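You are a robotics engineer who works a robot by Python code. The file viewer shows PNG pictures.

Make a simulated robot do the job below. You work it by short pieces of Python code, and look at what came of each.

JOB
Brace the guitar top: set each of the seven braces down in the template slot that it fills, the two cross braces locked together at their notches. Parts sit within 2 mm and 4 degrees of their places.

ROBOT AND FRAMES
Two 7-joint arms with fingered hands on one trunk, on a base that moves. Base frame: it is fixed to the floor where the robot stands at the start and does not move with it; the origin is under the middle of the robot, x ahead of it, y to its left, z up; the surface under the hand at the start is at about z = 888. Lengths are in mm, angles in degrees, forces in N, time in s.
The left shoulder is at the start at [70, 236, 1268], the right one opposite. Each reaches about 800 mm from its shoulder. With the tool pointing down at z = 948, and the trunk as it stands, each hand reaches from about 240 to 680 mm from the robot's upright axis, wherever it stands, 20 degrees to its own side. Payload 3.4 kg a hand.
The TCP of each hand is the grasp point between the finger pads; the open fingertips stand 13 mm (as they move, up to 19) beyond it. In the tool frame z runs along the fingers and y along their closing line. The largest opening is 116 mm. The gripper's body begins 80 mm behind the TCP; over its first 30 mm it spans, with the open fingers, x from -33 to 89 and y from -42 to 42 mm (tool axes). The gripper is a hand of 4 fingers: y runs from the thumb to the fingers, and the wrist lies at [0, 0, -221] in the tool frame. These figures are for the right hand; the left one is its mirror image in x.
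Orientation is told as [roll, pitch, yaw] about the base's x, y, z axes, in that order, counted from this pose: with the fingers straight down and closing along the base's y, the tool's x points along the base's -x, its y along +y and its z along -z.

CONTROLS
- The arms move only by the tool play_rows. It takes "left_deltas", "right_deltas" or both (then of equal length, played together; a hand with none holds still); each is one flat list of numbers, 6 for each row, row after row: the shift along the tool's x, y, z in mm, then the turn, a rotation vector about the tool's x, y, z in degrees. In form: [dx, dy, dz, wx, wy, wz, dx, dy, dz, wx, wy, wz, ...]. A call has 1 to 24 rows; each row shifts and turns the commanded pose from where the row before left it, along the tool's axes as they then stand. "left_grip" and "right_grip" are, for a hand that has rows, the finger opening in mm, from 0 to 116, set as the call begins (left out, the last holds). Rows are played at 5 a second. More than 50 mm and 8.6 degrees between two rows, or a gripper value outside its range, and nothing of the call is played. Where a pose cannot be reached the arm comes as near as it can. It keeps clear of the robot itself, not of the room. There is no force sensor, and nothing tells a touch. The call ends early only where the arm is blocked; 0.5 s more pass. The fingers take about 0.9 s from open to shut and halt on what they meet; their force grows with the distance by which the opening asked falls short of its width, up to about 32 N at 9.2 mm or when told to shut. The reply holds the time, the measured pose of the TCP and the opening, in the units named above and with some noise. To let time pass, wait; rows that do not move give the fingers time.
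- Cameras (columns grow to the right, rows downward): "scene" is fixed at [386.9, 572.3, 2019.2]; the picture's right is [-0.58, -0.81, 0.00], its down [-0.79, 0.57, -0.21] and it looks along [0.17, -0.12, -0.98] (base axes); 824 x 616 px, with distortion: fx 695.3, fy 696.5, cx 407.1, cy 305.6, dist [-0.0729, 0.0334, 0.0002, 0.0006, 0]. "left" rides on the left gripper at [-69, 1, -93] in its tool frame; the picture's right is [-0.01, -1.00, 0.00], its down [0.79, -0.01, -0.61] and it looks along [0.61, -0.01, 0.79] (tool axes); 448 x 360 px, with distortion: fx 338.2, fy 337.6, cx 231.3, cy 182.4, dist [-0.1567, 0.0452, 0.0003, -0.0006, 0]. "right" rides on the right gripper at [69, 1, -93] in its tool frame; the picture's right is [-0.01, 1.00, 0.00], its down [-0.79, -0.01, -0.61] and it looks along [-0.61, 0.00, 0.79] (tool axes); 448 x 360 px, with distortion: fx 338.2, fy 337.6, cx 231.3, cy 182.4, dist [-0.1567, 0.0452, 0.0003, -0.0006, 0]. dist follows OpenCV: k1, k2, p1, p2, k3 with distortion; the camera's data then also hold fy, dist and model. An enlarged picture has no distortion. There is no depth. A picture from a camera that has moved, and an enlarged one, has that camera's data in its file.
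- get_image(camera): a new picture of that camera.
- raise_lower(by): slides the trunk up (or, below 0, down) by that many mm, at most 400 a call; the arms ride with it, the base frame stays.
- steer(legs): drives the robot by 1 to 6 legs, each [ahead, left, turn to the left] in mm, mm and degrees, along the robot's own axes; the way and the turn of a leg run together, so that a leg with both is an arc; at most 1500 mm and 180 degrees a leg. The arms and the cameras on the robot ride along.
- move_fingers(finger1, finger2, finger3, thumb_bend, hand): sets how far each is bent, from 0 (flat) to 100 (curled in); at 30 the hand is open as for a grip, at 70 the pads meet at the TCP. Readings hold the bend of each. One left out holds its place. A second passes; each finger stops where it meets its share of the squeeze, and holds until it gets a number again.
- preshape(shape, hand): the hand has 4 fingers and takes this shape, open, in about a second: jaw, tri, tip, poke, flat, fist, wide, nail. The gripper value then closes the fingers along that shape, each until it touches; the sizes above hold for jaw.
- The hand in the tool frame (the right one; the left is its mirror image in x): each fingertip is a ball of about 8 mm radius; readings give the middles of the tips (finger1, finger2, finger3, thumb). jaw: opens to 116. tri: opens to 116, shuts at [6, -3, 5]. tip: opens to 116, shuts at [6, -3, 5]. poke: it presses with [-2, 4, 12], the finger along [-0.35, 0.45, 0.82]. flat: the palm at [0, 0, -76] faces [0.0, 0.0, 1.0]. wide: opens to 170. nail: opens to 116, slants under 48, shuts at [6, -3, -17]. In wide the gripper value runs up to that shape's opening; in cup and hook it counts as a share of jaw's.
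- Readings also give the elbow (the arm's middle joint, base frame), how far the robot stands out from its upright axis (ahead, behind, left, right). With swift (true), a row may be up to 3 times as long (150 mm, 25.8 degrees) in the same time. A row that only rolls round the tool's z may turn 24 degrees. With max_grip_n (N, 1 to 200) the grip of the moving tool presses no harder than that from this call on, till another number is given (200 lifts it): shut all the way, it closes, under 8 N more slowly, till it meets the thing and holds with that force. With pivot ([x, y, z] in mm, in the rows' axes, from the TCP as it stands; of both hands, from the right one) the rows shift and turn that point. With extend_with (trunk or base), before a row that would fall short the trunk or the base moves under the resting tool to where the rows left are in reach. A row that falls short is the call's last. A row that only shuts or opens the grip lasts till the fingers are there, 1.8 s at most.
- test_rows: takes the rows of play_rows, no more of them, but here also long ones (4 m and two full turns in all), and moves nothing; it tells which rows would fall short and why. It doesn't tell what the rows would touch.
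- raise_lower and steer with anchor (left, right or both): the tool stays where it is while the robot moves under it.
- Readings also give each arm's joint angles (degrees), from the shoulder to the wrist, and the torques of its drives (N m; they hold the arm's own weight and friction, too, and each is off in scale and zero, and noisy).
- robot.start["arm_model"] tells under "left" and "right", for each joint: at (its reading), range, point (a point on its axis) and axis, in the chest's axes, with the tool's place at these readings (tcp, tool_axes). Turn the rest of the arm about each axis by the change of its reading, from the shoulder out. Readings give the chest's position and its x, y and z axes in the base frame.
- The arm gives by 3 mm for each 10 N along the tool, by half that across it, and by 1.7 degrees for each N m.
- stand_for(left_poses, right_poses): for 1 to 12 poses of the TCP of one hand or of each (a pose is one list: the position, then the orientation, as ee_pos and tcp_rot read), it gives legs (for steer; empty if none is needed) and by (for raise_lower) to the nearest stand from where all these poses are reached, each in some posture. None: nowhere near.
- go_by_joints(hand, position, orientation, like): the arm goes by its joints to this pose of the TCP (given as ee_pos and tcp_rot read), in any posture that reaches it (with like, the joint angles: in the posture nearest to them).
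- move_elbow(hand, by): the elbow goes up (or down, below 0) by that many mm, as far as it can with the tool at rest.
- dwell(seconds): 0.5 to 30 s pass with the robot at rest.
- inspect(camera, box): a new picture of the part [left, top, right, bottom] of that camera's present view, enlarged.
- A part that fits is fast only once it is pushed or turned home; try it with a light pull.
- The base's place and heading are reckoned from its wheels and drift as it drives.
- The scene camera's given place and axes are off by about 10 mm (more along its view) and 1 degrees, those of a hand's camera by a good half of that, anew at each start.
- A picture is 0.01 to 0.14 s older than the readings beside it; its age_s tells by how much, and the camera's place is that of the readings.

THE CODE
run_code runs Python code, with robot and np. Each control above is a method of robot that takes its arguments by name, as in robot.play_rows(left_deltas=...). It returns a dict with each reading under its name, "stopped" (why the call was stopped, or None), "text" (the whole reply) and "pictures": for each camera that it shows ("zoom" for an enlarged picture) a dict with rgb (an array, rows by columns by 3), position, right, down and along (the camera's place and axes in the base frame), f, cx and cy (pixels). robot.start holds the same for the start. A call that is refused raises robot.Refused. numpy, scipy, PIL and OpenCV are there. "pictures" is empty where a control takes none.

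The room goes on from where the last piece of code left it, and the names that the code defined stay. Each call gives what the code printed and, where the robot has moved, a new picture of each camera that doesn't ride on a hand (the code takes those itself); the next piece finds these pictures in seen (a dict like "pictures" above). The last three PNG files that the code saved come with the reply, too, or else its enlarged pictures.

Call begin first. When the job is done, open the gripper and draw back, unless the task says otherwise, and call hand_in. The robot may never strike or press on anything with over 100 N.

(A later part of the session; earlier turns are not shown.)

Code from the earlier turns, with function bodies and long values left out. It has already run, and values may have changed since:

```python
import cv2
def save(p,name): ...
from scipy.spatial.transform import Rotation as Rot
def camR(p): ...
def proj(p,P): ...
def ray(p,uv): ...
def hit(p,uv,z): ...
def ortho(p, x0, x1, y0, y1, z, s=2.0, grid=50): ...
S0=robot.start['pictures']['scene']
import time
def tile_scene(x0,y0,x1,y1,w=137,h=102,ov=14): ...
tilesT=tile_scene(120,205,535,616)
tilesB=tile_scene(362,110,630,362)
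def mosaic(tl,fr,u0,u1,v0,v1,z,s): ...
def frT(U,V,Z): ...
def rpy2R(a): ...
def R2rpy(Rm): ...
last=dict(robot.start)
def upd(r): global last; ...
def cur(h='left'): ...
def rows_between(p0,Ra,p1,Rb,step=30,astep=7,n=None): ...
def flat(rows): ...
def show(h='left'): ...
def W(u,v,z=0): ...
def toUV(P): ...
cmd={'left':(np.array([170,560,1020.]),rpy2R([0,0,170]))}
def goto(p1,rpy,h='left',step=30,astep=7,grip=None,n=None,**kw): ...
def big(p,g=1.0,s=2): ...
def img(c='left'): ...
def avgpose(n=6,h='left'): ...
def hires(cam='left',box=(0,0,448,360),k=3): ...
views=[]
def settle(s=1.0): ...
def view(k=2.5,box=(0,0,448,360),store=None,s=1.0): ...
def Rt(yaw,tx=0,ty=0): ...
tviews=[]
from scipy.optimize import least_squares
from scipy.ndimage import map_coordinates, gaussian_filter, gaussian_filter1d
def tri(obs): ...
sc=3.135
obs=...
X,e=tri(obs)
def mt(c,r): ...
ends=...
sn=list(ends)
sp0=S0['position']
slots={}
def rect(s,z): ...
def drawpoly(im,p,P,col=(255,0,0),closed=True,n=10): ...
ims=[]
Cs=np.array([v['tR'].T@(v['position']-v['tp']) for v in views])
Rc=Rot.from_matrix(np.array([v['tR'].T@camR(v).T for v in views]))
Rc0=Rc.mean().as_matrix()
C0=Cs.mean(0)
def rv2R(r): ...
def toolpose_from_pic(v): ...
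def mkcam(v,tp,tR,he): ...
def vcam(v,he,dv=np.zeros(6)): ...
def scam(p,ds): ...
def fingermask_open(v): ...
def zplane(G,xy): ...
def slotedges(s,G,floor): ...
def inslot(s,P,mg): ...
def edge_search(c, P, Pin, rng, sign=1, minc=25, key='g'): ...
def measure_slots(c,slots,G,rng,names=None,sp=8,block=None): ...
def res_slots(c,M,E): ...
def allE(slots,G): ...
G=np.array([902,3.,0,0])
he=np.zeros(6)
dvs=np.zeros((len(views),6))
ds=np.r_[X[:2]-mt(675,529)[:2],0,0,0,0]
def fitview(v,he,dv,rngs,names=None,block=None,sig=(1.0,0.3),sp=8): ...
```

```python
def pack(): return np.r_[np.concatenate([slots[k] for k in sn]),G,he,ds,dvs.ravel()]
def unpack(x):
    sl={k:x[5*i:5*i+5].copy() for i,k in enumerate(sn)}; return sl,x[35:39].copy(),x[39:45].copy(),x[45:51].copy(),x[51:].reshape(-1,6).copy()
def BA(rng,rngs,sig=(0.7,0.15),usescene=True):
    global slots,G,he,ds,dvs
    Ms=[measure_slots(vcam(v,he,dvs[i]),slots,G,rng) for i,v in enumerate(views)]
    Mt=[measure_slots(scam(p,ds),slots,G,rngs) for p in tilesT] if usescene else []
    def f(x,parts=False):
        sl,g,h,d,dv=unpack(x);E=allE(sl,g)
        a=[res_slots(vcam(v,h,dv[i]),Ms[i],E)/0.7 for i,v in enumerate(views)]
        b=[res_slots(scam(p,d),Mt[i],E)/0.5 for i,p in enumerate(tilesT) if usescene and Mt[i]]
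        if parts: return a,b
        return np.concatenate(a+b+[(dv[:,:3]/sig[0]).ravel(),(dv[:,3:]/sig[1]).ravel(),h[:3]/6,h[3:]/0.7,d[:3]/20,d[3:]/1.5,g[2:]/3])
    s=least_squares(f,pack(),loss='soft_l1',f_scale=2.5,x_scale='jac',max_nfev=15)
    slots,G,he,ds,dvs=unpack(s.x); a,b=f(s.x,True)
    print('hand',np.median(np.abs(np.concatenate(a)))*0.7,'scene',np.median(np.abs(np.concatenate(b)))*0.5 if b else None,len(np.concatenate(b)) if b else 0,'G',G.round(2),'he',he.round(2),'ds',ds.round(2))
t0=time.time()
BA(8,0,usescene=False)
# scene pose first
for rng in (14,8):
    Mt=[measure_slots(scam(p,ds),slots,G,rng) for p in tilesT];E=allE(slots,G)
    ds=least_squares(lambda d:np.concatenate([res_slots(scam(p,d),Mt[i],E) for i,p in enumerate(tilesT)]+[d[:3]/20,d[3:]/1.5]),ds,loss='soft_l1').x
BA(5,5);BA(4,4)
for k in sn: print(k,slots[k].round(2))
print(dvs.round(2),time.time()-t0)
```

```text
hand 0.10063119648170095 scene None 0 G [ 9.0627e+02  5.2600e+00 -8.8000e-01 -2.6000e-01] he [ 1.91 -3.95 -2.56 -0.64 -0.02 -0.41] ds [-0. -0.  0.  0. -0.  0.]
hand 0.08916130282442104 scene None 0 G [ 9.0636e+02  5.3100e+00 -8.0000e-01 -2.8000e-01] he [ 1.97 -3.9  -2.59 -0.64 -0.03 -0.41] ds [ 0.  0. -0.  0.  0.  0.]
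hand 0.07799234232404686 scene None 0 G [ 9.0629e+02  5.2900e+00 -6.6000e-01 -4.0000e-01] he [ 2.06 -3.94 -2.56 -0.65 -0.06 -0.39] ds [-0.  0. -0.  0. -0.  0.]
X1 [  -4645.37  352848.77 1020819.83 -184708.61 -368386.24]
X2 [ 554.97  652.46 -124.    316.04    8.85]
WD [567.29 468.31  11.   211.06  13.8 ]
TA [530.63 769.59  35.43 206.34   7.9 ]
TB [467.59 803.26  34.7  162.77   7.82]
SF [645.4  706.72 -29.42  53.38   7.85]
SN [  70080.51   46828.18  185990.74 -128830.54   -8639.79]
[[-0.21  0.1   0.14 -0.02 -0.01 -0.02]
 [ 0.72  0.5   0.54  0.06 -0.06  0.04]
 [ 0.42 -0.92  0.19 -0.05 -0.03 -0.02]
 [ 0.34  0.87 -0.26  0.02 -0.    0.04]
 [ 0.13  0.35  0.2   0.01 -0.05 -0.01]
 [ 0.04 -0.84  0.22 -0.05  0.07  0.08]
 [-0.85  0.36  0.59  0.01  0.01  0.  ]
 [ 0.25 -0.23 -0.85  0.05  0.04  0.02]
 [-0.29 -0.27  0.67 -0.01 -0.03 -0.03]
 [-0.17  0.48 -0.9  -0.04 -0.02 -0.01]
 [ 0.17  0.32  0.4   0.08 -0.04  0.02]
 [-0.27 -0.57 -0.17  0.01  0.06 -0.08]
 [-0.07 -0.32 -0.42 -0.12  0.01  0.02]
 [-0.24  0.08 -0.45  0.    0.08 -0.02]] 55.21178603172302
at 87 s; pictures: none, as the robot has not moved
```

```python
slots['X1']=np.array([497.6,652.8,-33.9,346.5,8.85]); slots['SN']=np.array([405.2,661.2,51.1,53.4,7.85])
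ds=np.array([4,14,3,0,0,0.])
for rng in (18,10,6):
    Mt=[measure_slots(scam(p,ds),slots,G,rng) for p in tilesT];E=allE(slots,G)
    s=least_squares(lambda d:np.concatenate([res_slots(scam(p,d),Mt[i],E) for i,p in enumerate(tilesT)]+[d[:3]/20,d[3:]/1.5]),ds,loss='soft_l1'); ds=s.x; print(ds.round(2),len(s.fun),np.median(np.abs(s.fun)))
def BA(rng,rngs,sig=(0.7,0.1)):
    global slots,G,he,ds,dvs
    Ms=[measure_slots(vcam(v,he,dvs[i]),slots,G,rng) for i,v in enumerate(views)]
    Mt=[measure_slots(scam(p,ds),slots,G,rngs) for p in tilesT]
    x0=pack()
    def f(x,parts=False):
        sl,g,h,d,dv=unpack(x);E=allE(sl,g)
        a=[res_slots(vcam(v,h,dv[i]),Ms[i],E)/0.4 for i,v in enumerate(views)]
        b=[res_slots(scam(p,d),Mt[i],E)/0.4 for i,p in enumerate(tilesT) if Mt[i]]
        if parts: return a,b
        return np.concatenate(a+b+[(x-x0)[:35]/5,(dv[:,:3]/sig[0]).ravel(),(dv[:,3:]/sig[1]).ravel(),h[:3]/6,h[3:]/0.7,d[:3]/20,d[3:]/1.5,g[2:]/3])
    s=least_squares(f,x0,loss='soft_l1',f_scale=2.5,x_scale='jac',max_nfev=15)
    slots,G,he,ds,dvs=unpack(s.x); a,b=f(s.x,True)
    print('hand',np.median(np.abs(np.concatenate(a)))*0.4,'scene',np.median(np.abs(np.concatenate(b)))*0.4,len(np.concatenate(b)),'G',G.round(2),'he',he.round(2),'ds',ds.round(2))
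    return s
np.set_printoptions(suppress=True,linewidth=170)
BA(10,8);s=BA(4,4)
for k in sn: print(k,slots[k].round(2))
for i,v in enumerate(views):
    tp=v['pp']+dvs[i,:3]; tR=rv2R(dvs[i,3:])@v['pR']
    print(i,'vs pic',dvs[i].round(2),'vs reading',(tp-v['tp']).round(2),Rot.from_matrix(tR@v['tR'].T).as_rotvec(degrees=True).round(2))
```

```text
[-1.110e+00  1.415e+01  1.128e+01 -1.000e-02 -2.600e-01  1.700e-01] 678 0.3561333893879177
[-1.55 13.92 11.2   0.   -0.28  0.17] 689 0.3566770309237693
[-5.100e-01  1.376e+01  1.130e+01  1.000e-02 -2.300e-01  1.700e-01] 696 0.3600199207002501
hand 0.13075565166863978 scene 0.16467014174796316 688 G [906.3    5.17  -0.34   1.38] he [ 2.1  -4.01 -2.55 -0.65 -0.05 -0.39] ds [-0.68 13.64 11.5   0.01 -0.22  0.16]
hand 0.10267284177348063 scene 0.12339196149213134 692 G [906.3    5.21  -0.14   0.21] he [ 1.87 -3.81 -2.44 -0.62  0.01 -0.46] ds [-5.62 -6.14  9.46  0.99 -0.48  0.25]
X1 [497.37 652.15 -33.93 346.16   8.8 ]
X2 [ 555.06  652.64 -123.95  316.26    8.81]
WD [567.48 468.4   11.05 210.99  13.77]
TA [530.68 769.81  35.51 206.45   7.84]
TB [467.43 803.35  34.8  162.85   7.8 ]
SF [645.53 707.   -29.27  53.28   7.77]
SN [406.03 660.61  51.44  52.1    7.85]
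0 vs pic [-0.11  0.43  0.2  -0.1  -0.03 -0.04] vs reading [-0.56  0.15 -0.75] [-0.02  0.07 -0.08]
1 vs pic [ 0.47  0.44  0.81  0.07 -0.11  0.04] vs reading [ 1.01 -0.02  0.16] [-0.   -0.04  0.06]
2 vs pic [ 0.52 -1.    0.21 -0.03 -0.03 -0.02] vs reading [ 0.46  0.44 -0.85] [ 0.06 -0.11  0.11]
3 vs pic [ 0.72  1.57  0.08  0.    0.04 -0.  ] vs reading [ 0.73  0.05 -0.34] [-0.04  0.02  0.07]
4 vs pic [ 0.21  0.44  0.44  0.12  0.   -0.01] vs reading [ 0.86 -0.39  0.51] [0.02 0.05 0.  ]
5 vs pic [-0.09 -0.87 -0.09 -0.04  0.05  0.07] vs reading [-0.17  0.36 -0.79] [-0.04  0.1  -0.1 ]
6 vs pic [-1.03  0.25  0.05 -0.01 -0.01 -0.03] vs reading [-0.47  0.24  0.7 ] [-0.01 -0.02 -0.08]
7 vs pic [ 0.28 -0.17 -1.04  0.01  0.02  0.02] vs reading [0.06 1.23 0.72] [ 0.06  0.02 -0.02]
8 vs pic [-0.11 -0.4   0.6   0.07 -0.03 -0.03] vs reading [-0.2  -0.63 -0.68] [-0.02 -0.   -0.09]
9 vs pic [-0.18  0.44 -0.83 -0.04 -0.02  0.02] vs reading [-0.4   0.24  0.7 ] [ 0.15 -0.1   0.09]
10 vs pic [ 0.09  0.24  0.63  0.13 -0.04  0.04] vs reading [0.96 0.39 1.16] [ 0.03 -0.05 -0.  ]
11 vs pic [-0.48 -0.73  0.05  0.1   0.07 -0.05] vs reading [0.   0.77 0.68] [ 0.07 -0.   -0.07]
12 vs pic [-0.09 -0.32 -0.36 -0.08 -0.04  0.  ] vs reading [ 0.87 -0.51 -0.62] [-0.13 -0.05  0.  ]
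13 vs pic [-0.26 -0.14 -0.94 -0.02  0.03 -0.03] vs reading [-0.24  0.75 -0.61] [-0.02  0.05  0.06]
at 87 s; pictures: none, as the robot has not moved
```

```python
import pickle
pickle.dump((slots,G,he,ds,dvs,C0,Rc0),open('cal.pkl','wb'))
save(tviews[3]['rgb'][::-1,::-1].copy(),'a.png'); save(tviews[4]['rgb'][::-1,::-1].copy(),'b.png')
tB=[scam(p,ds) for p in tilesB]
mB=mosaic(tB,frT,440,850,-20,250,894,3); save(mB,'c.png')
```

```text
at 87 s; pictures: a.png, b.png, c.png
```

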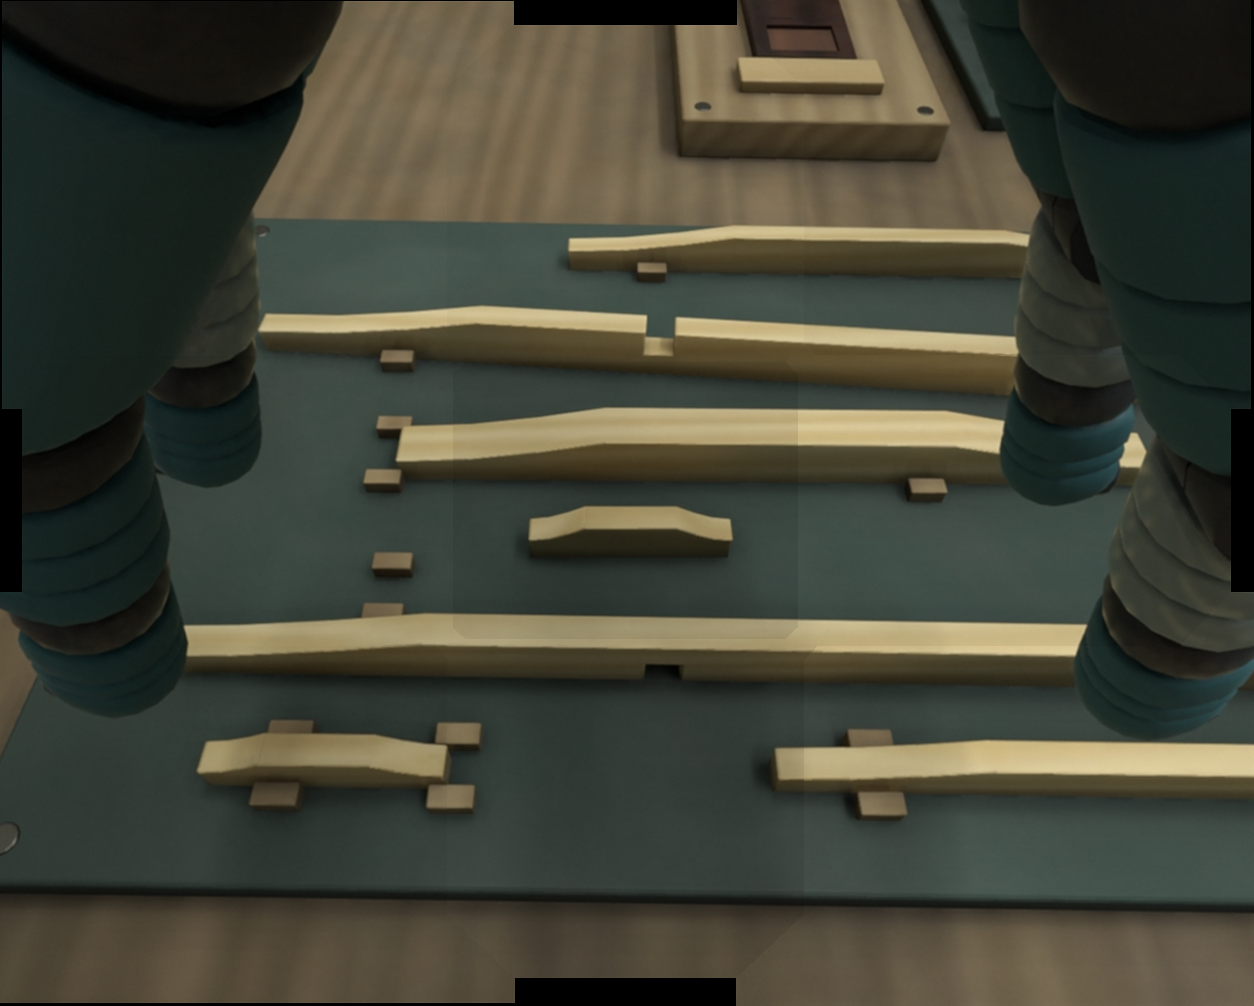

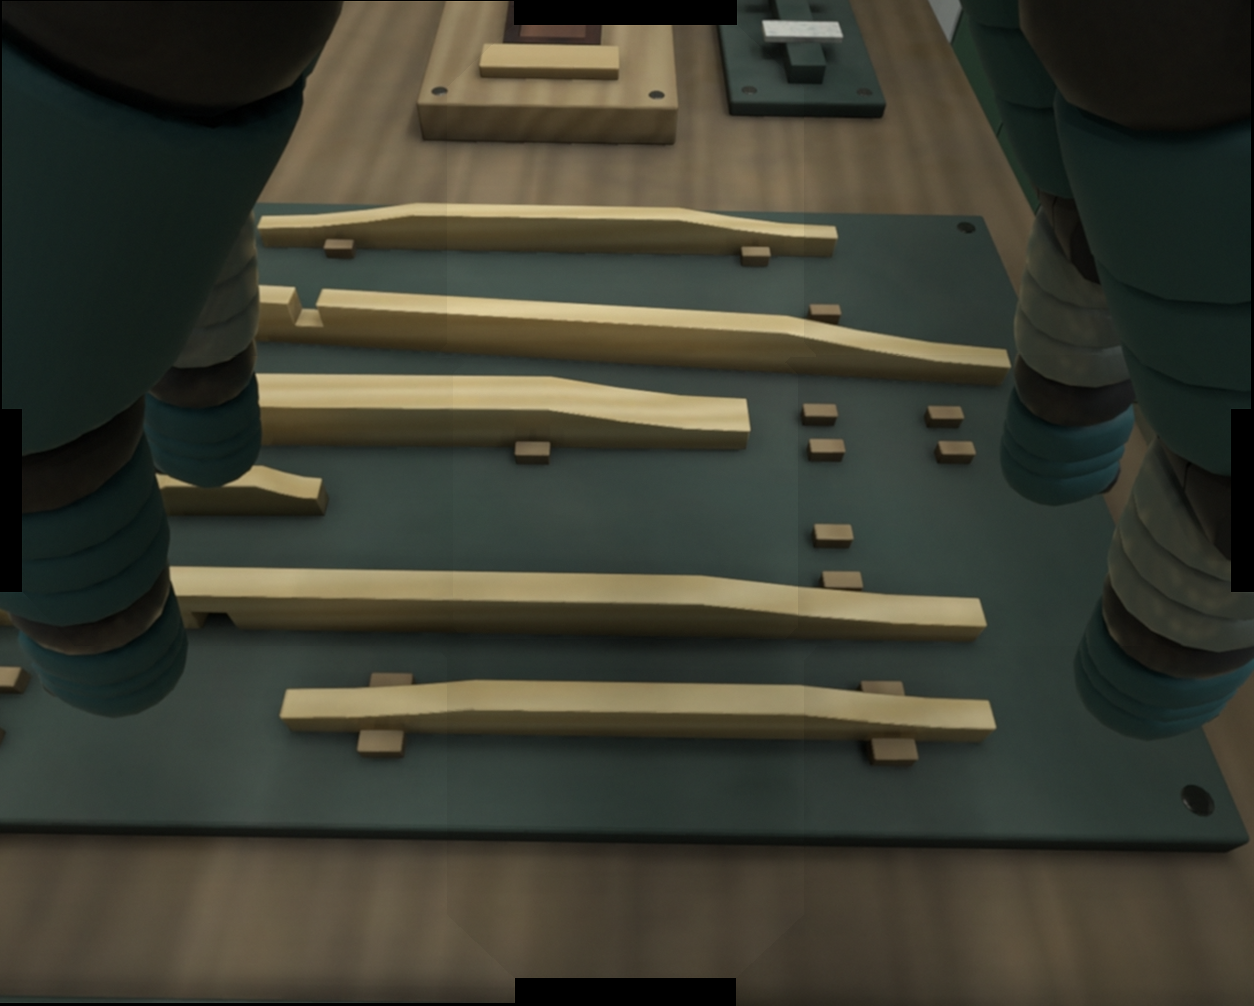

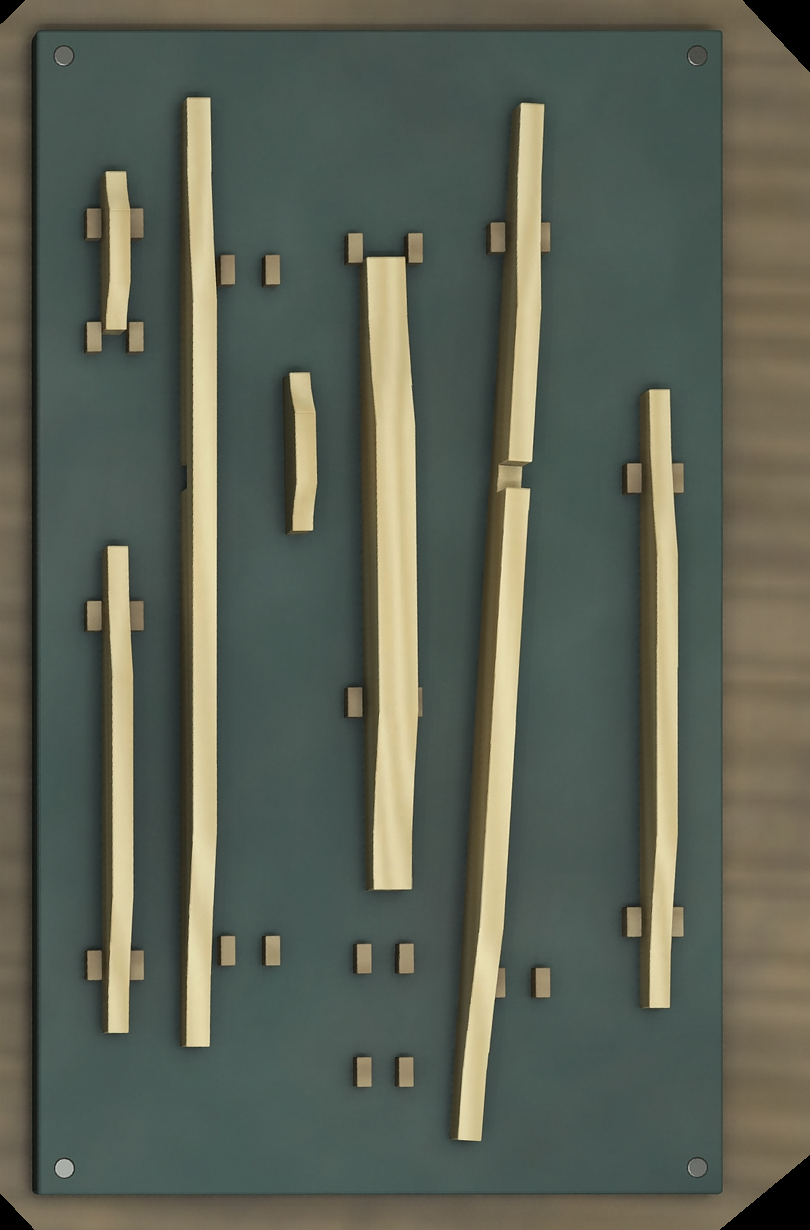

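```python
SC=scam(S0,ds)['position']
def mb(c,r,z):
    P=W(850-r/3,250-c/3,894); return SC+(P-SC)*(z-SC[2])/(894-SC[2])
# name: near end, far end, w,h,he,taper
bi={'X1':((469,1140),(532,103),8,15,7,70),'X2':((198,1046),(199,97),8,15,7,68),'WD':((392,889),(386,257),13,15,7,58),'TA':((657,1008),(659,389),7,14,7,55),'TB':((118,1033),(118,546),7,13,7,43),'S1':((303,531),(300,373),7,11,7,14),'S2':((116,330),(116,171),7,11,7,14)}
zb=np.array([894.]); br={}; taper={}
for k,(a,b,w,h,e,lt) in bi.items():
    A=mb(*a,901);B=mb(*b,901); br[k]=np.array([*((A+B)/2)[:2],np.degrees(np.arctan2(*(B-A)[1::-1])),np.linalg.norm(B-A),w,h,e]); taper[k]=lt
bn=list(br)
def prep(v):
    f=v['rgb'].astype(np.float32); v['g']=gaussian_filter(f[...,1],0.7); v['y']=gaussian_filter(f[...,0]-f[...,2],1.0)
for v in tviews+tilesB: prep(v)
def blines(k,b):
    # lines in the brace frame (x along, y left, z up from its base): name,(A,B), inward dir, face normal, channel
    L,w,h,e=b[3:7]; x=L/2-taper[k]-2; o={}
    for j in(-1,1):
        o['top',j]=(np.array([-x,j*w/2,h]),np.array([x,j*w/2,h]),np.array([0,-j,0.]))
        o['bot',j]=(np.array([-L/2+2,j*w/2,0]),np.array([L/2-2,j*w/2,0]),np.array([0,0,1.]))
        o['end',j]=(np.array([j*L/2,-w*0.25,e]),np.array([j*L/2,w*0.25,e]),np.array([-j,0,0.]))
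        for i in(-1,1):
            ll=min(6,taper[k]*0.2)
            o['tip',j,i]=(np.array([i*(L/2-1.2),j*w/2,e]),np.array([i*(L/2-1.2-ll),j*w/2,e]),np.array([0,-j,0.]))
    return o
def Rz(a): return rv2R([0,0,a])
def measure_brace(c,k,b,T,rng,kinds=('top','bot','end','tip'),sp=6):
    Rb,pb=T; M=[]; cl=Rb.T@(c['position']-pb)
    for key,(A,B,nin) in blines(k,b).items():
        if key[0] not in kinds: continue
        if key[0]=='bot' and key[1]*cl[1]<b[4]/2+0.25*cl[2]: continue
        n=max(3,int(np.linalg.norm(B-A)/sp)); P=A+(B-A)*np.linspace(0,1,n)[:,None]
        if key[0]=='top' and k=='X1': P=P[np.abs(P[:,0]-notch[k])>7]
        if key[0]=='bot' and k=='X2': P=P[np.abs(P[:,0]-notch[k])>7]
        if key[0] in('end','tip'):
            i=key[-1]
            if (b[3]/2-i*cl[0])/max(cl[2],1)*(b[5]-b[6])>taper[k]*0.45: continue
        P=P@Rb.T+pb; P=P[(P-c['position'])@c['along']>30]
        if len(P)<2: continue
        uv=edge_search(c,P,P+Rb@nin,rng,key='y' if key[0]=='bot' else 'g',minc=15 if key[0]=='bot' else 25); uv=uv[~np.isnan(uv[:,0])]
        if len(uv): M.append((key,np.c_[(uv[:,0]-c['cx'])/c['f'],(uv[:,1]-c['cy'])/c['f'],np.ones(len(uv))]))
    return M
def res_brace(c,k,b,T,M):
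    if not M: return np.zeros(0)
    Rb,pb=T; Rm=camR(c); Ls=blines(k,b); out=[]
    for key,n in M:
        A,B,_=Ls[key]; l=np.cross(Rm@(Rb@A+pb-c['position']),Rm@(Rb@B+pb-c['position'])); out.append(n@l/np.hypot(l[0],l[1])*c['f'])
    return np.concatenate(out)
notch={'X1':50.,'X2':35.}
def Ttray(b,z): return Rz(b[2]),np.array([b[0],b[1],z])
def drawbrace(im,c,k,b,T,col=(255,0,0)):
    for key,(A,B,_) in blines(k,b).items(): drawpoly(im,c,np.array([A,B])@T[0].T+T[1],col if key[0]!='bot' else (0,0,255),closed=False)
tdv=np.zeros((len(tviews),6))
def BAtray(rng,rngs):
    global br,zb,tdv
    tB=[scam(p,ds) for p in tilesB]
    Ms=[{k:measure_brace(vcam(v,he,tdv[i]),k,br[k],Ttray(br[k],zb[0]),rng) for k in bn} for i,v in enumerate(tviews)]
    Mt=[{k:measure_brace(p,k,br[k],Ttray(br[k],zb[0]),rngs,kinds=('top','end','tip')) for k in bn} for p in tB]
    x0=np.r_[np.concatenate([br[k] for k in bn]),zb,tdv.ravel()]
    def un(x): return {k:x[7*i:7*i+7].copy() for i,k in enumerate(bn)},x[49:50].copy(),x[50:].reshape(-1,6).copy()
    def f(x,parts=False):
        B,z,dv=un(x); Ts={k:Ttray(B[k],z[0]) for k in bn}; cs=[vcam(v,he,dv[i]) for i,v in enumerate(tviews)]
        a=np.concatenate([res_brace(c,k,B[k],Ts[k],Ms[i][k]) for i,c in enumerate(cs) for k in bn])/0.5
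        b=np.concatenate([res_brace(p,k,B[k],Ts[k],Mt[i][k]) for i,p in enumerate(tB) for k in bn])/0.5
        if parts: return a,b
        return np.r_[a,b,(x-x0)[:50]/4,(dv[:,:3]/0.55).ravel(),(dv[:,3:]/0.06).ravel()]
    s=least_squares(f,x0,loss='cauchy',f_scale=max(1.5,rng/2),x_scale='jac',max_nfev=15); br,zb,tdv=un(s.x); a,b=f(s.x,True)
    print(len(a),np.median(np.abs(a))*.5,len(b),np.median(np.abs(b))*.5,zb)
BAtray(9,6);BAtray(6,5);BAtray(3,3)
for k in bn: print(k,br[k].round(2))
print(tdv.round(2))
for i,nm in((3,'a.png'),(1,'b.png')):
    c=vcam(tviews[i],he,tdv[i]); im=c['rgb'].copy()
    for k in bn: drawbrace(im,c,k,br[k],Ttray(br[k],zb[0]))
    save(im,nm)
```

```text
1540 0.1893074704340002 789 0.19393005011772185 [892.04687659]
1581 0.1426216556022431 797 0.1614756428743439 [889.87177945]
1592 0.13749947791188305 806 0.16971614283888903 [889.83425549]
X1 [614.22 205.27   7.51 345.11   7.91  16.48   8.19]
X2 [611.28 307.21  11.   315.27   7.95  16.4    8.15]
WD [623.05 244.83  11.61 210.13  12.95  16.34   8.14]
TA [599.27 148.74  10.99 205.41   6.95  14.36   8.13]
TB [535.39 319.55  11.06 161.74   6.92  14.33   8.1 ]
S1 [657.09 281.19  12.12  52.56   6.92  13.37   8.26]
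S2 [710.85 354.37  11.05  52.63   6.94  13.37   8.24]
[[ 0.9  -0.79 -0.18  0.08 -0.    0.03]
 [-1.73 -0.28 -0.38  0.05 -0.03 -0.09]
 [ 0.08 -0.04  0.13  0.05 -0.1  -0.05]
 [-0.64 -0.98  0.06  0.12  0.05 -0.1 ]
 [ 0.74  0.29  0.45  0.01  0.04  0.04]
 [-0.06 -0.38  0.19  0.07  0.03 -0.03]]
at 87 s; pictures: a.png, b.png
```

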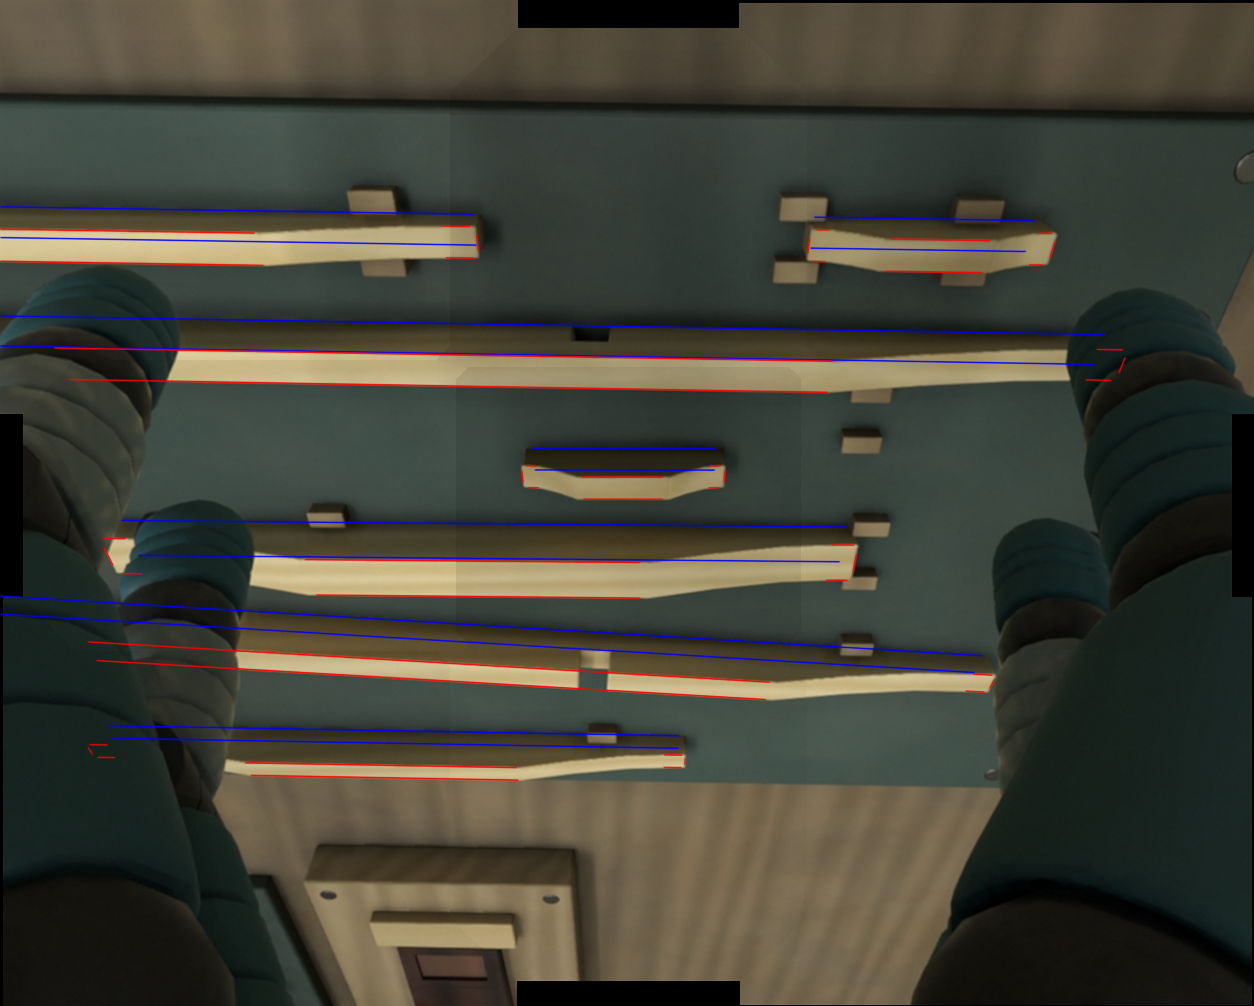

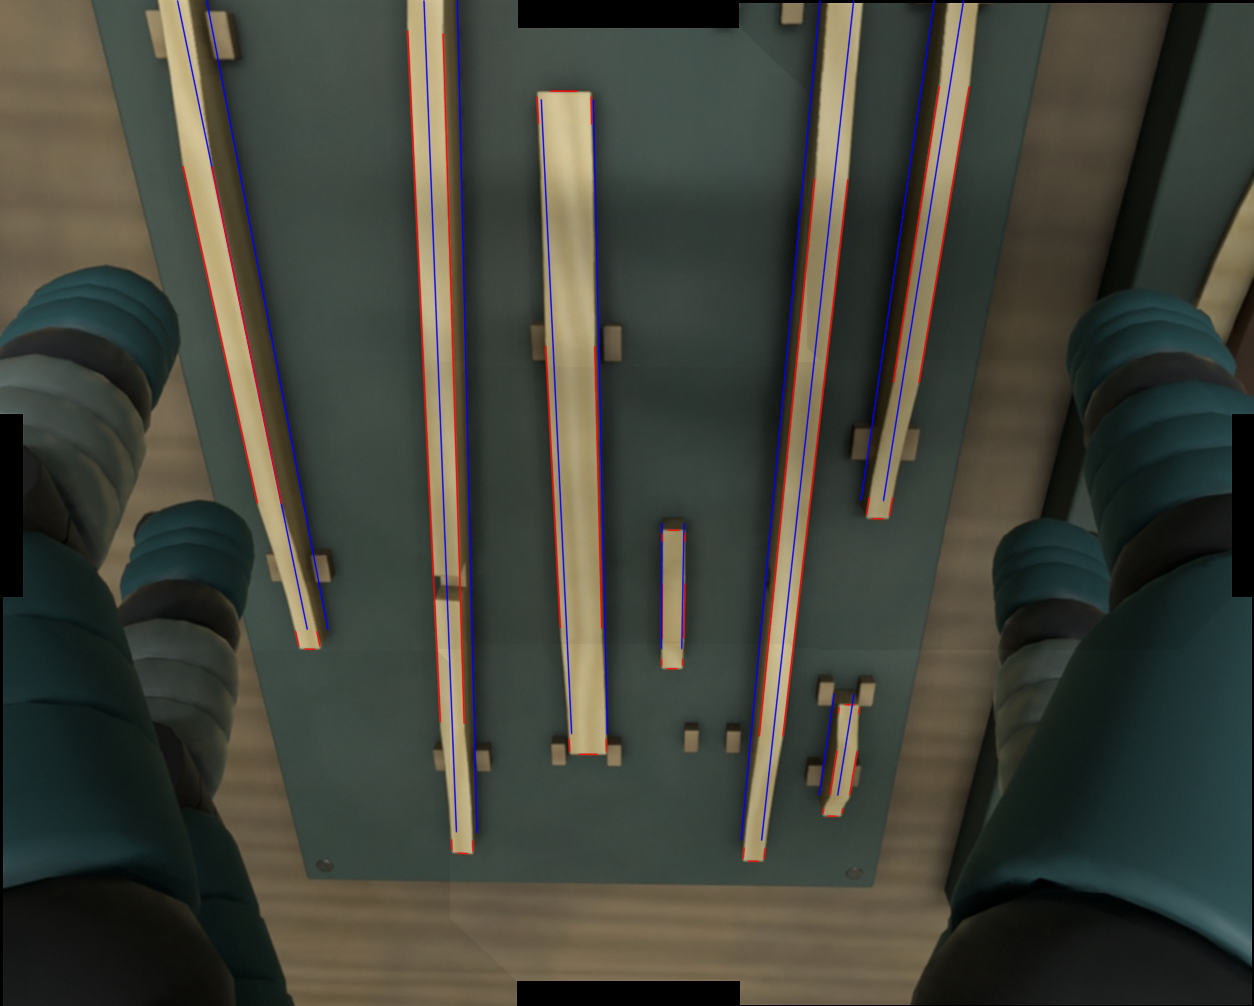

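```python
goto([560,420,1020],[0,0,60]); goto([540,600,1000],[0,0,11]); show()
def grip(w,n=4,**kw):
    return upd(robot.play_rows(left_deltas=[0.]*6*n,left_grip=float(w),**kw))
ims=[]
for sh in ('tri','tip','jaw'):
    upd(robot.preshape(shape=sh,hand='left'))
    for w in (20,7):
        r=grip(w,5); print(sh,w,r['left_gripper_width'],r['left_fingertips'],r['left_bend'])
        ims.append(big(img(),0.8,1.3))
save(np.vstack([np.hstack(ims[0::2]),np.hstack(ims[1::2])]),'a.png')
```

```text
left [536.9, 602.4, 999.6] [0.0, 0.1, 10.9] w 115.9 j [71.8, 82.0, -79.8, 113.9, -95.6, 84.0, -58.2] elbow [245.2, 682.8, 1256.0] t 91.4
tri 20 19.5 [[-18.6, 18.4, 5.2], [19.3, 17.9, 5.0], [19.0, -17.7, 4.7], [-18.7, -17.9, 5.5]] [63.0, 63.0, 63.0, 63.0]
tri 7 6.6 [[-18.9, 11.0, 4.0], [18.8, 11.1, 4.0], [19.3, -11.1, 4.2], [-18.9, -11.0, 4.0]] [68.0, 68.0, 68.0, 68.0]
tip 20 18.5 [[-19.2, 18.1, 4.7], [19.6, 18.5, 4.7], [19.2, -17.8, 5.5], [-19.7, -17.3, 5.8]] [63.0, 63.0, 63.0, 64.0]
tip 7 6.3 [[-18.4, 10.5, 4.9], [18.3, 11.9, 4.0], [19.0, -12.0, 3.5], [-19.0, -10.7, 4.0]] [68.0, 68.0, 68.0, 68.0]
jaw 20 19.0 [[-19.1, 17.0, 4.9], [18.9, 18.3, 5.0], [19.0, -17.9, 4.6], [-19.1, -18.0, 4.9]] [63.0, 63.0, 63.0, 63.0]
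jaw 7 6.6 [[-18.5, 10.4, 5.3], [18.9, 11.1, 4.2], [18.7, -10.9, 3.8], [-18.3, -12.1, 5.1]] [68.0, 68.0, 68.0, 68.0]
at 107 s; pictures: scene, a.png
```

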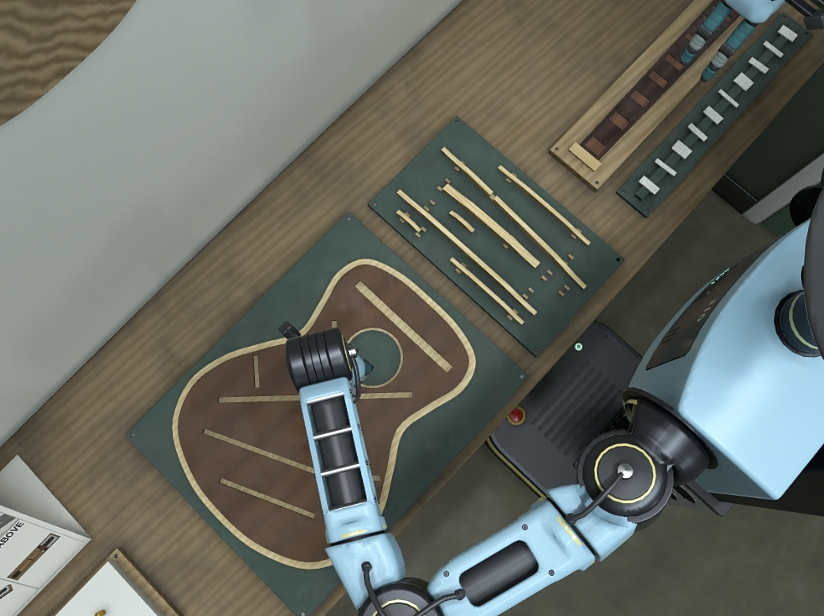

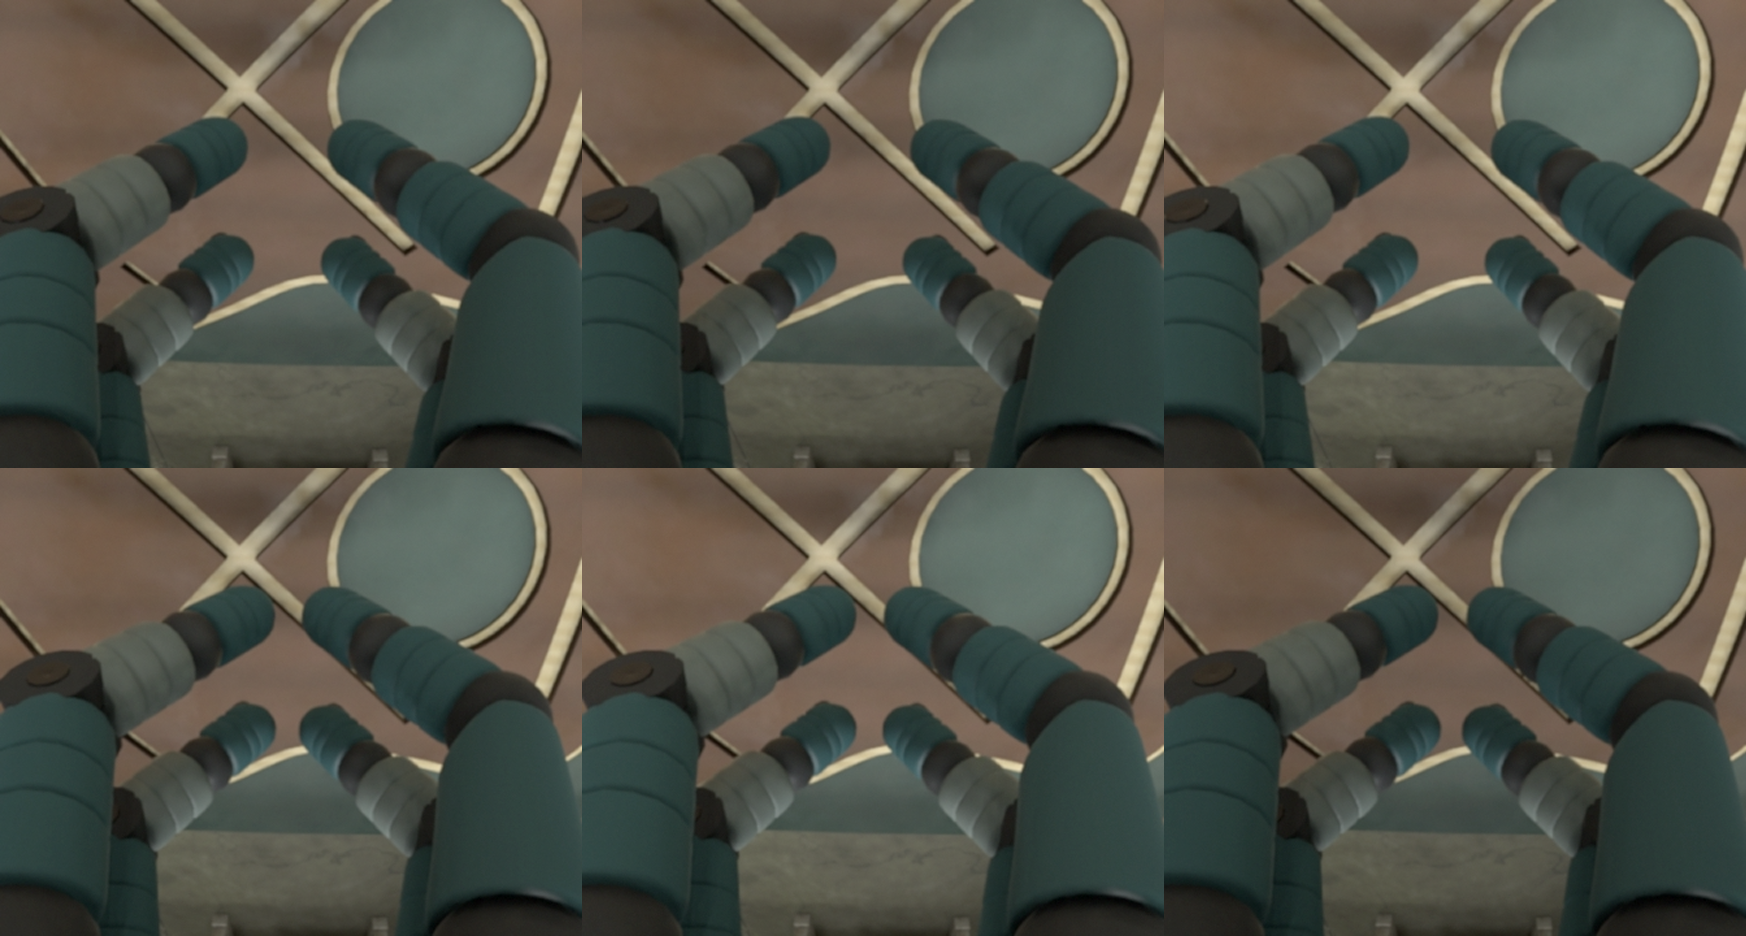

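```python
grip(16,5); Hf=view(); print(last['left_fingertips'],last['left_gripper_width'])
def toolcam(v): return mkcam(v,np.zeros(3),np.eye(3),he)
c=toolcam(Hf)
def fingerplane(c,x,s=7):
    ys=np.arange(70,-70,-1/s); zs=np.arange(-60,25,1/s); Y,Z=np.meshgrid(ys,zs)
    uv=proj(c,np.stack([np.full_like(Y,x),Y,Z],-1)).astype(np.float32)
    im=cv2.remap((255*(c['rgb']/255.)**0.7).astype(np.uint8),uv[...,0],uv[...,1],cv2.INTER_LINEAR)
    for y in range(-60,70,10): im[::5,int((70-y)*s)]=(255,255,0); cv2.putText(im,str(y),(int((70-y)*s),12),0,0.4,(255,255,0))
    for z in range(-50,25,10): im[int((z+60)*s),::5]=(255,255,0); cv2.putText(im,str(z),(2,int((z+60)*s)),0,0.4,(255,255,0))
    for t in c['tips']:
        if abs(t[0]-x)<5: cv2.circle(im,(int((70-t[1])*s),int((t[2]+60)*s)),8*s,(255,0,0),1)
    return im
save(np.vstack([fingerplane(c,-19),fingerplane(c,19)]),'a.png'); save(Hf,'b.png')
```

```text
[[-19.0, 15.4, 4.5], [18.8, 16.0, 3.6], [19.1, -15.8, 4.3], [-18.3, -15.7, 4.4]] 16.0
at 110 s; pictures: scene, a.png, b.png
```

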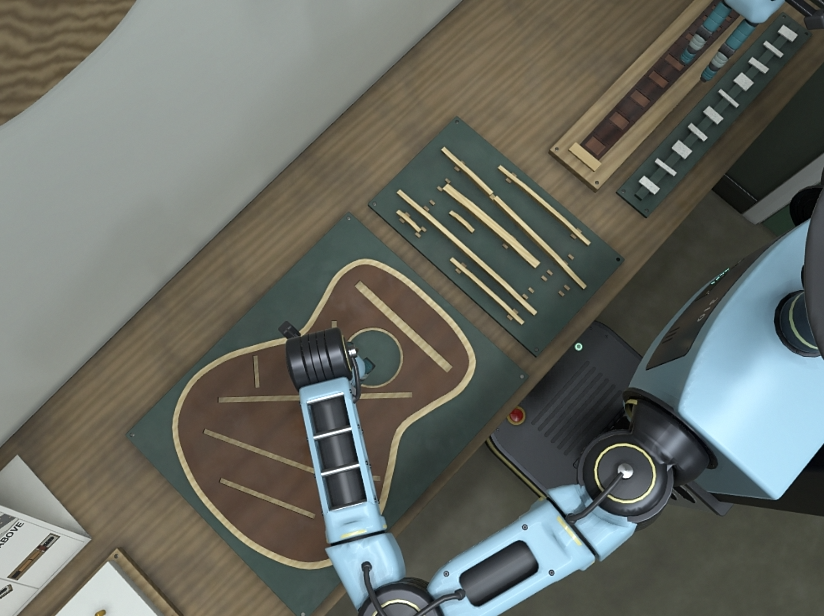

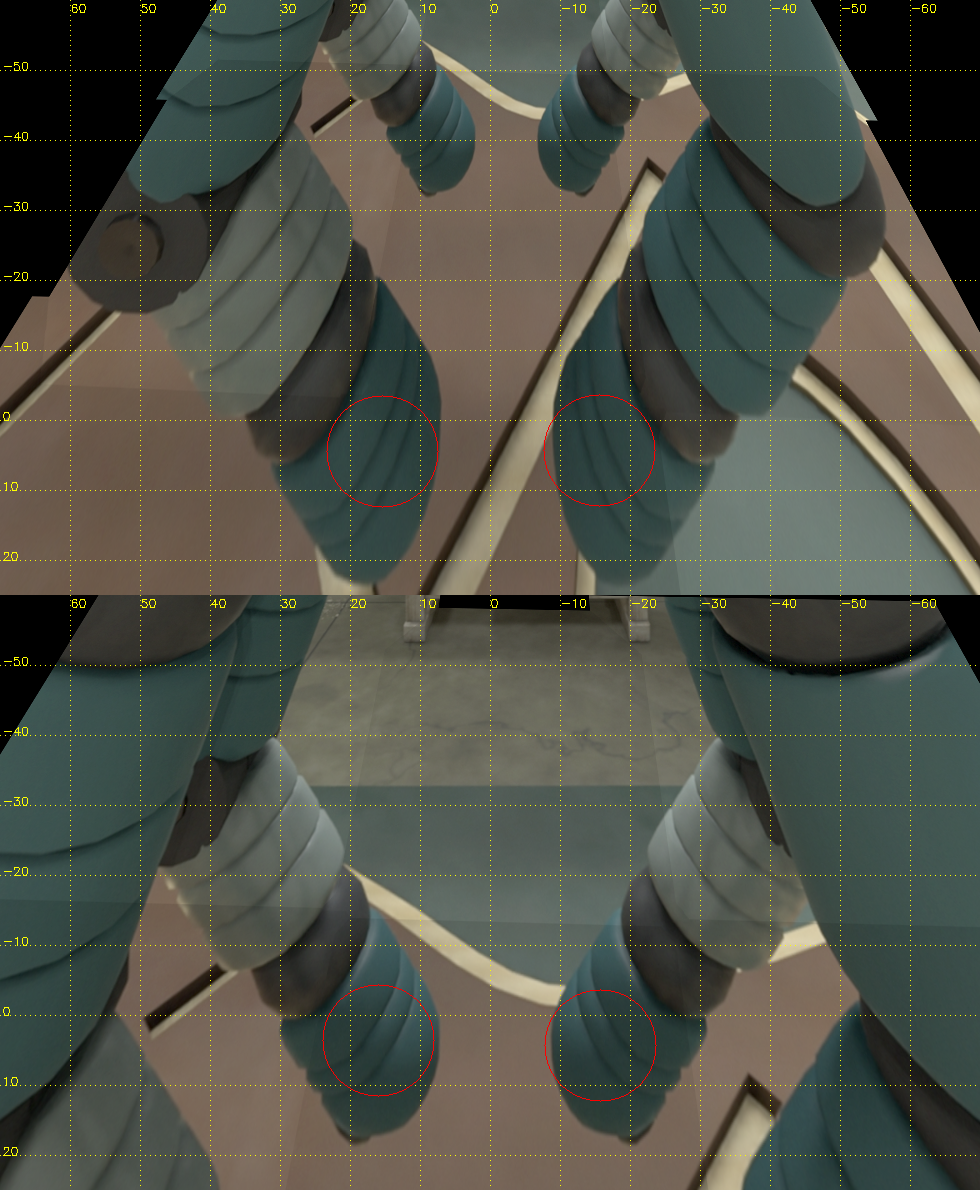

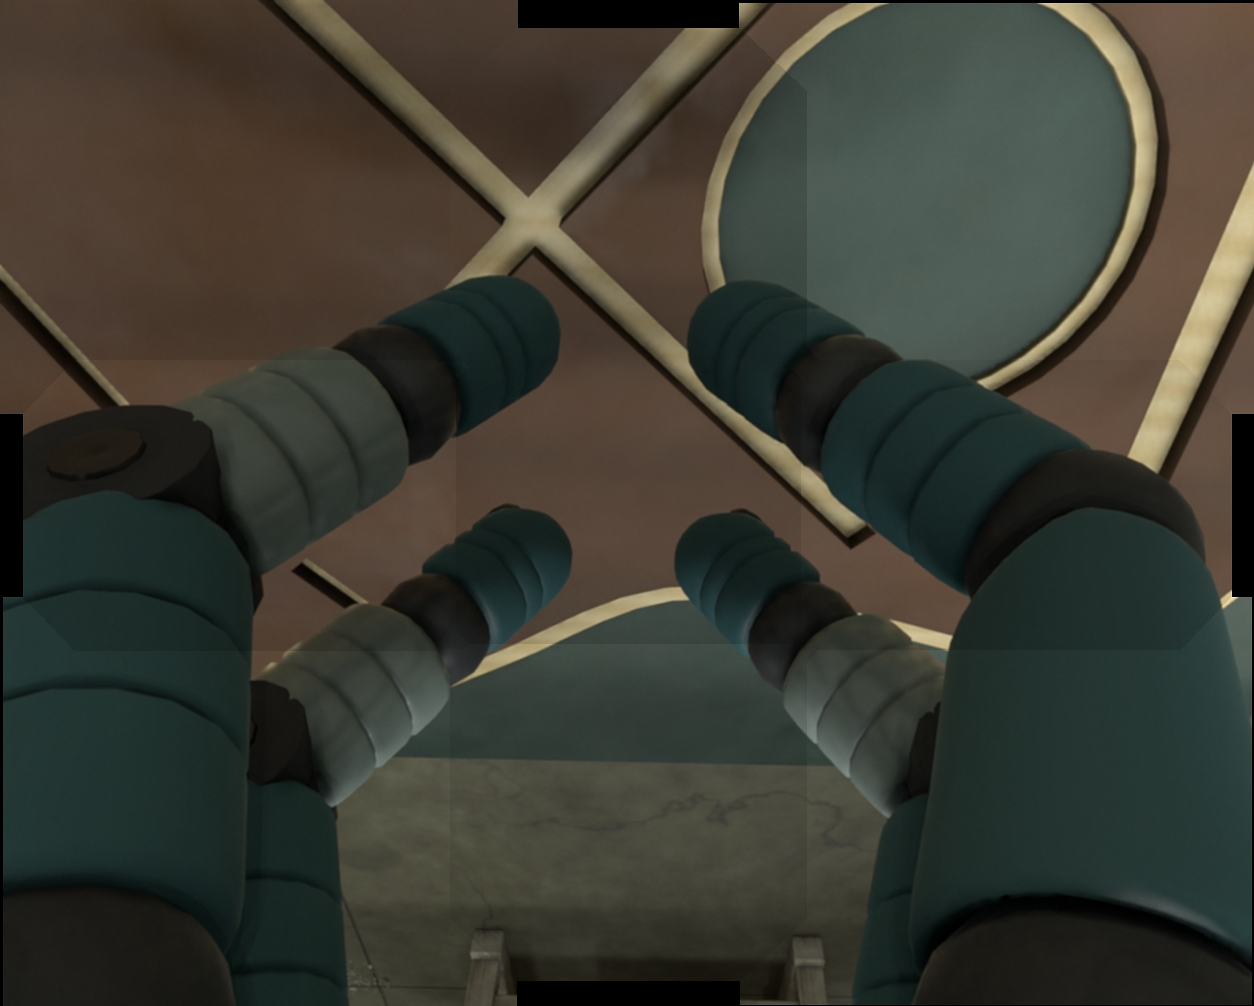

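```python
def fingermask(v,w=None,pad=1.5):
    c=toolcam(v); H,Wd=v['rgb'].shape[:2]; m=np.ones((H,Wd),np.uint8)
    for t in v['tips']:
        x=19*np.sign(t[0]); s=np.sign(t[1]); y=abs(t[1])
        if y>40: ch=[(y,5,9),(y,-15,10),(y-4,-45,13),(42,-80,15)]
        else: ch=[(y,4,9),(y+10,-11,10),(y+27,-33,13),(40,-78,15)]
        for a,b in zip(ch[:-1],ch[1:]):
            for u in np.linspace(0,1,10):
                q=np.array(a)*(1-u)+np.array(b)*u; P=np.array([x,s*q[0]-0.8,q[1]]); d=(P-c['position'])@c['along']
                uv=proj(c,P); cv2.circle(m,(int(uv[0]),int(uv[1])),int((q[2]+pad)*c['f']/d*np.linalg.norm(P-c['position'])/d),0,-1)
    m[cv2.dilate((v['rgb'].max(2)==0).astype(np.uint8),np.ones((9,9)))>0]=0
    return m
def localize(v,block=None,names=None):
    if 'g' not in v: prep(v)
    if 'mask' not in v: v['mask']=fingermask(v)
    pp,pR=toolpose_from_pic(v); v['pp']=(pp+v['tp'])/2; v['pR']=Rot.from_matrix(np.array([pR,v['tR']])).mean().as_matrix()
    dv,r=fitview(v,he,np.zeros(6),[10,5,3],names=names,block=block,sig=(1.3,0.15),sp=4)
    v['dv']=dv; v['P']=v['pp']+dv[:3]; v['R']=rv2R(dv[3:])@v['pR']; v['q']=(len(r),round(float(np.median(np.abs(r))),2)) if len(r) else (0,0)
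    return v['P'],v['R']
goto([530.7,769.8,945],[0,0,35.5]); 
def rep(v): print('cmd',v['cmd'][0].round(2),'vis-cmd',(v['P']-v['cmd'][0]).round(2),Rot.from_matrix(v['R']@v['cmd'][1].T).as_rotvec(degrees=True).round(2),'dv',v['dv'].round(2),v['q'])
for d in [(0,0,0,0),(0.5,0,0,0),(0.5,0,0,0),(-0.5,0,0,0),(0,0.5,0,0),(0,-0.5,0,0),(0,0,0,0.2),(0,0,-5,0),(0,0,-5,0)]:
    p,Rm=cmd['left']
    if any(d): goto(p+np.array(d[:3]),Rz(d[3])@Rm)
    v=view(k=2); localize(v); rep(v)
im=v['rgb'].copy(); im[v['mask']==0]//=2
c=vcam(v,he,v['dv'])
for s in slots.values(): drawpoly(im,c,slotedges(s,G,False),(0,255,255))
save(im,'a.png')
```

```text
cmd [530.7 769.8 945. ] vis-cmd [ 0.23  1.89 -1.22] [ 0.29  0.35 -0.4 ] dv [ 0.95  0.36 -0.02  0.06  0.02  0.03] (166, 0.13)
cmd [531.2 769.8 945. ] vis-cmd [ 0.1   1.72 -0.98] [ 0.27  0.34 -0.4 ] dv [0.97 0.39 0.03 0.05 0.02 0.03] (167, 0.12)
cmd [531.7 769.8 945. ] vis-cmd [-0.4   1.73 -0.98] [ 0.28  0.35 -0.4 ] dv [0.97 0.41 0.03 0.05 0.02 0.03] (167, 0.11)
cmd [531.2 769.8 945. ] vis-cmd [ 0.5   1.56 -0.72] [ 0.27  0.35 -0.39] dv [ 1.64  0.22 -0.16  0.07 -0.01 -0.02] (164, 0.12)
cmd [531.2 770.3 945. ] vis-cmd [ 0.43  1.07 -0.75] [ 0.28  0.36 -0.4 ] dv [ 1.67  0.18 -0.14  0.07 -0.   -0.03] (167, 0.12)
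cmd [531.2 769.8 945. ] vis-cmd [ 0.44  1.55 -0.76] [ 0.27  0.36 -0.4 ] dv [ 1.63  0.21 -0.15  0.07 -0.01 -0.03] (168, 0.12)
cmd [531.2 769.8 945. ] vis-cmd [ 0.61  1.26 -1.48] [ 0.29  0.29 -0.6 ] dv [ 0.65  0.97  0.33  0.07 -0.08 -0.04] (169, 0.12)
cmd [531.2 769.8 940. ] vis-cmd [ 0.41  1.52 -0.88] [ 0.27  0.36 -0.6 ] dv [0.34 1.08 0.21 0.07 0.02 0.03] (168, 0.12)
cmd [531.2 769.8 935. ] vis-cmd [ 0.47  1.18 -0.63] [ 0.33  0.2  -0.63] dv [ 1.12  0.27  0.33  0.16 -0.14  0.03] (138, 0.1)
at 124 s; pictures: scene, a.png
```

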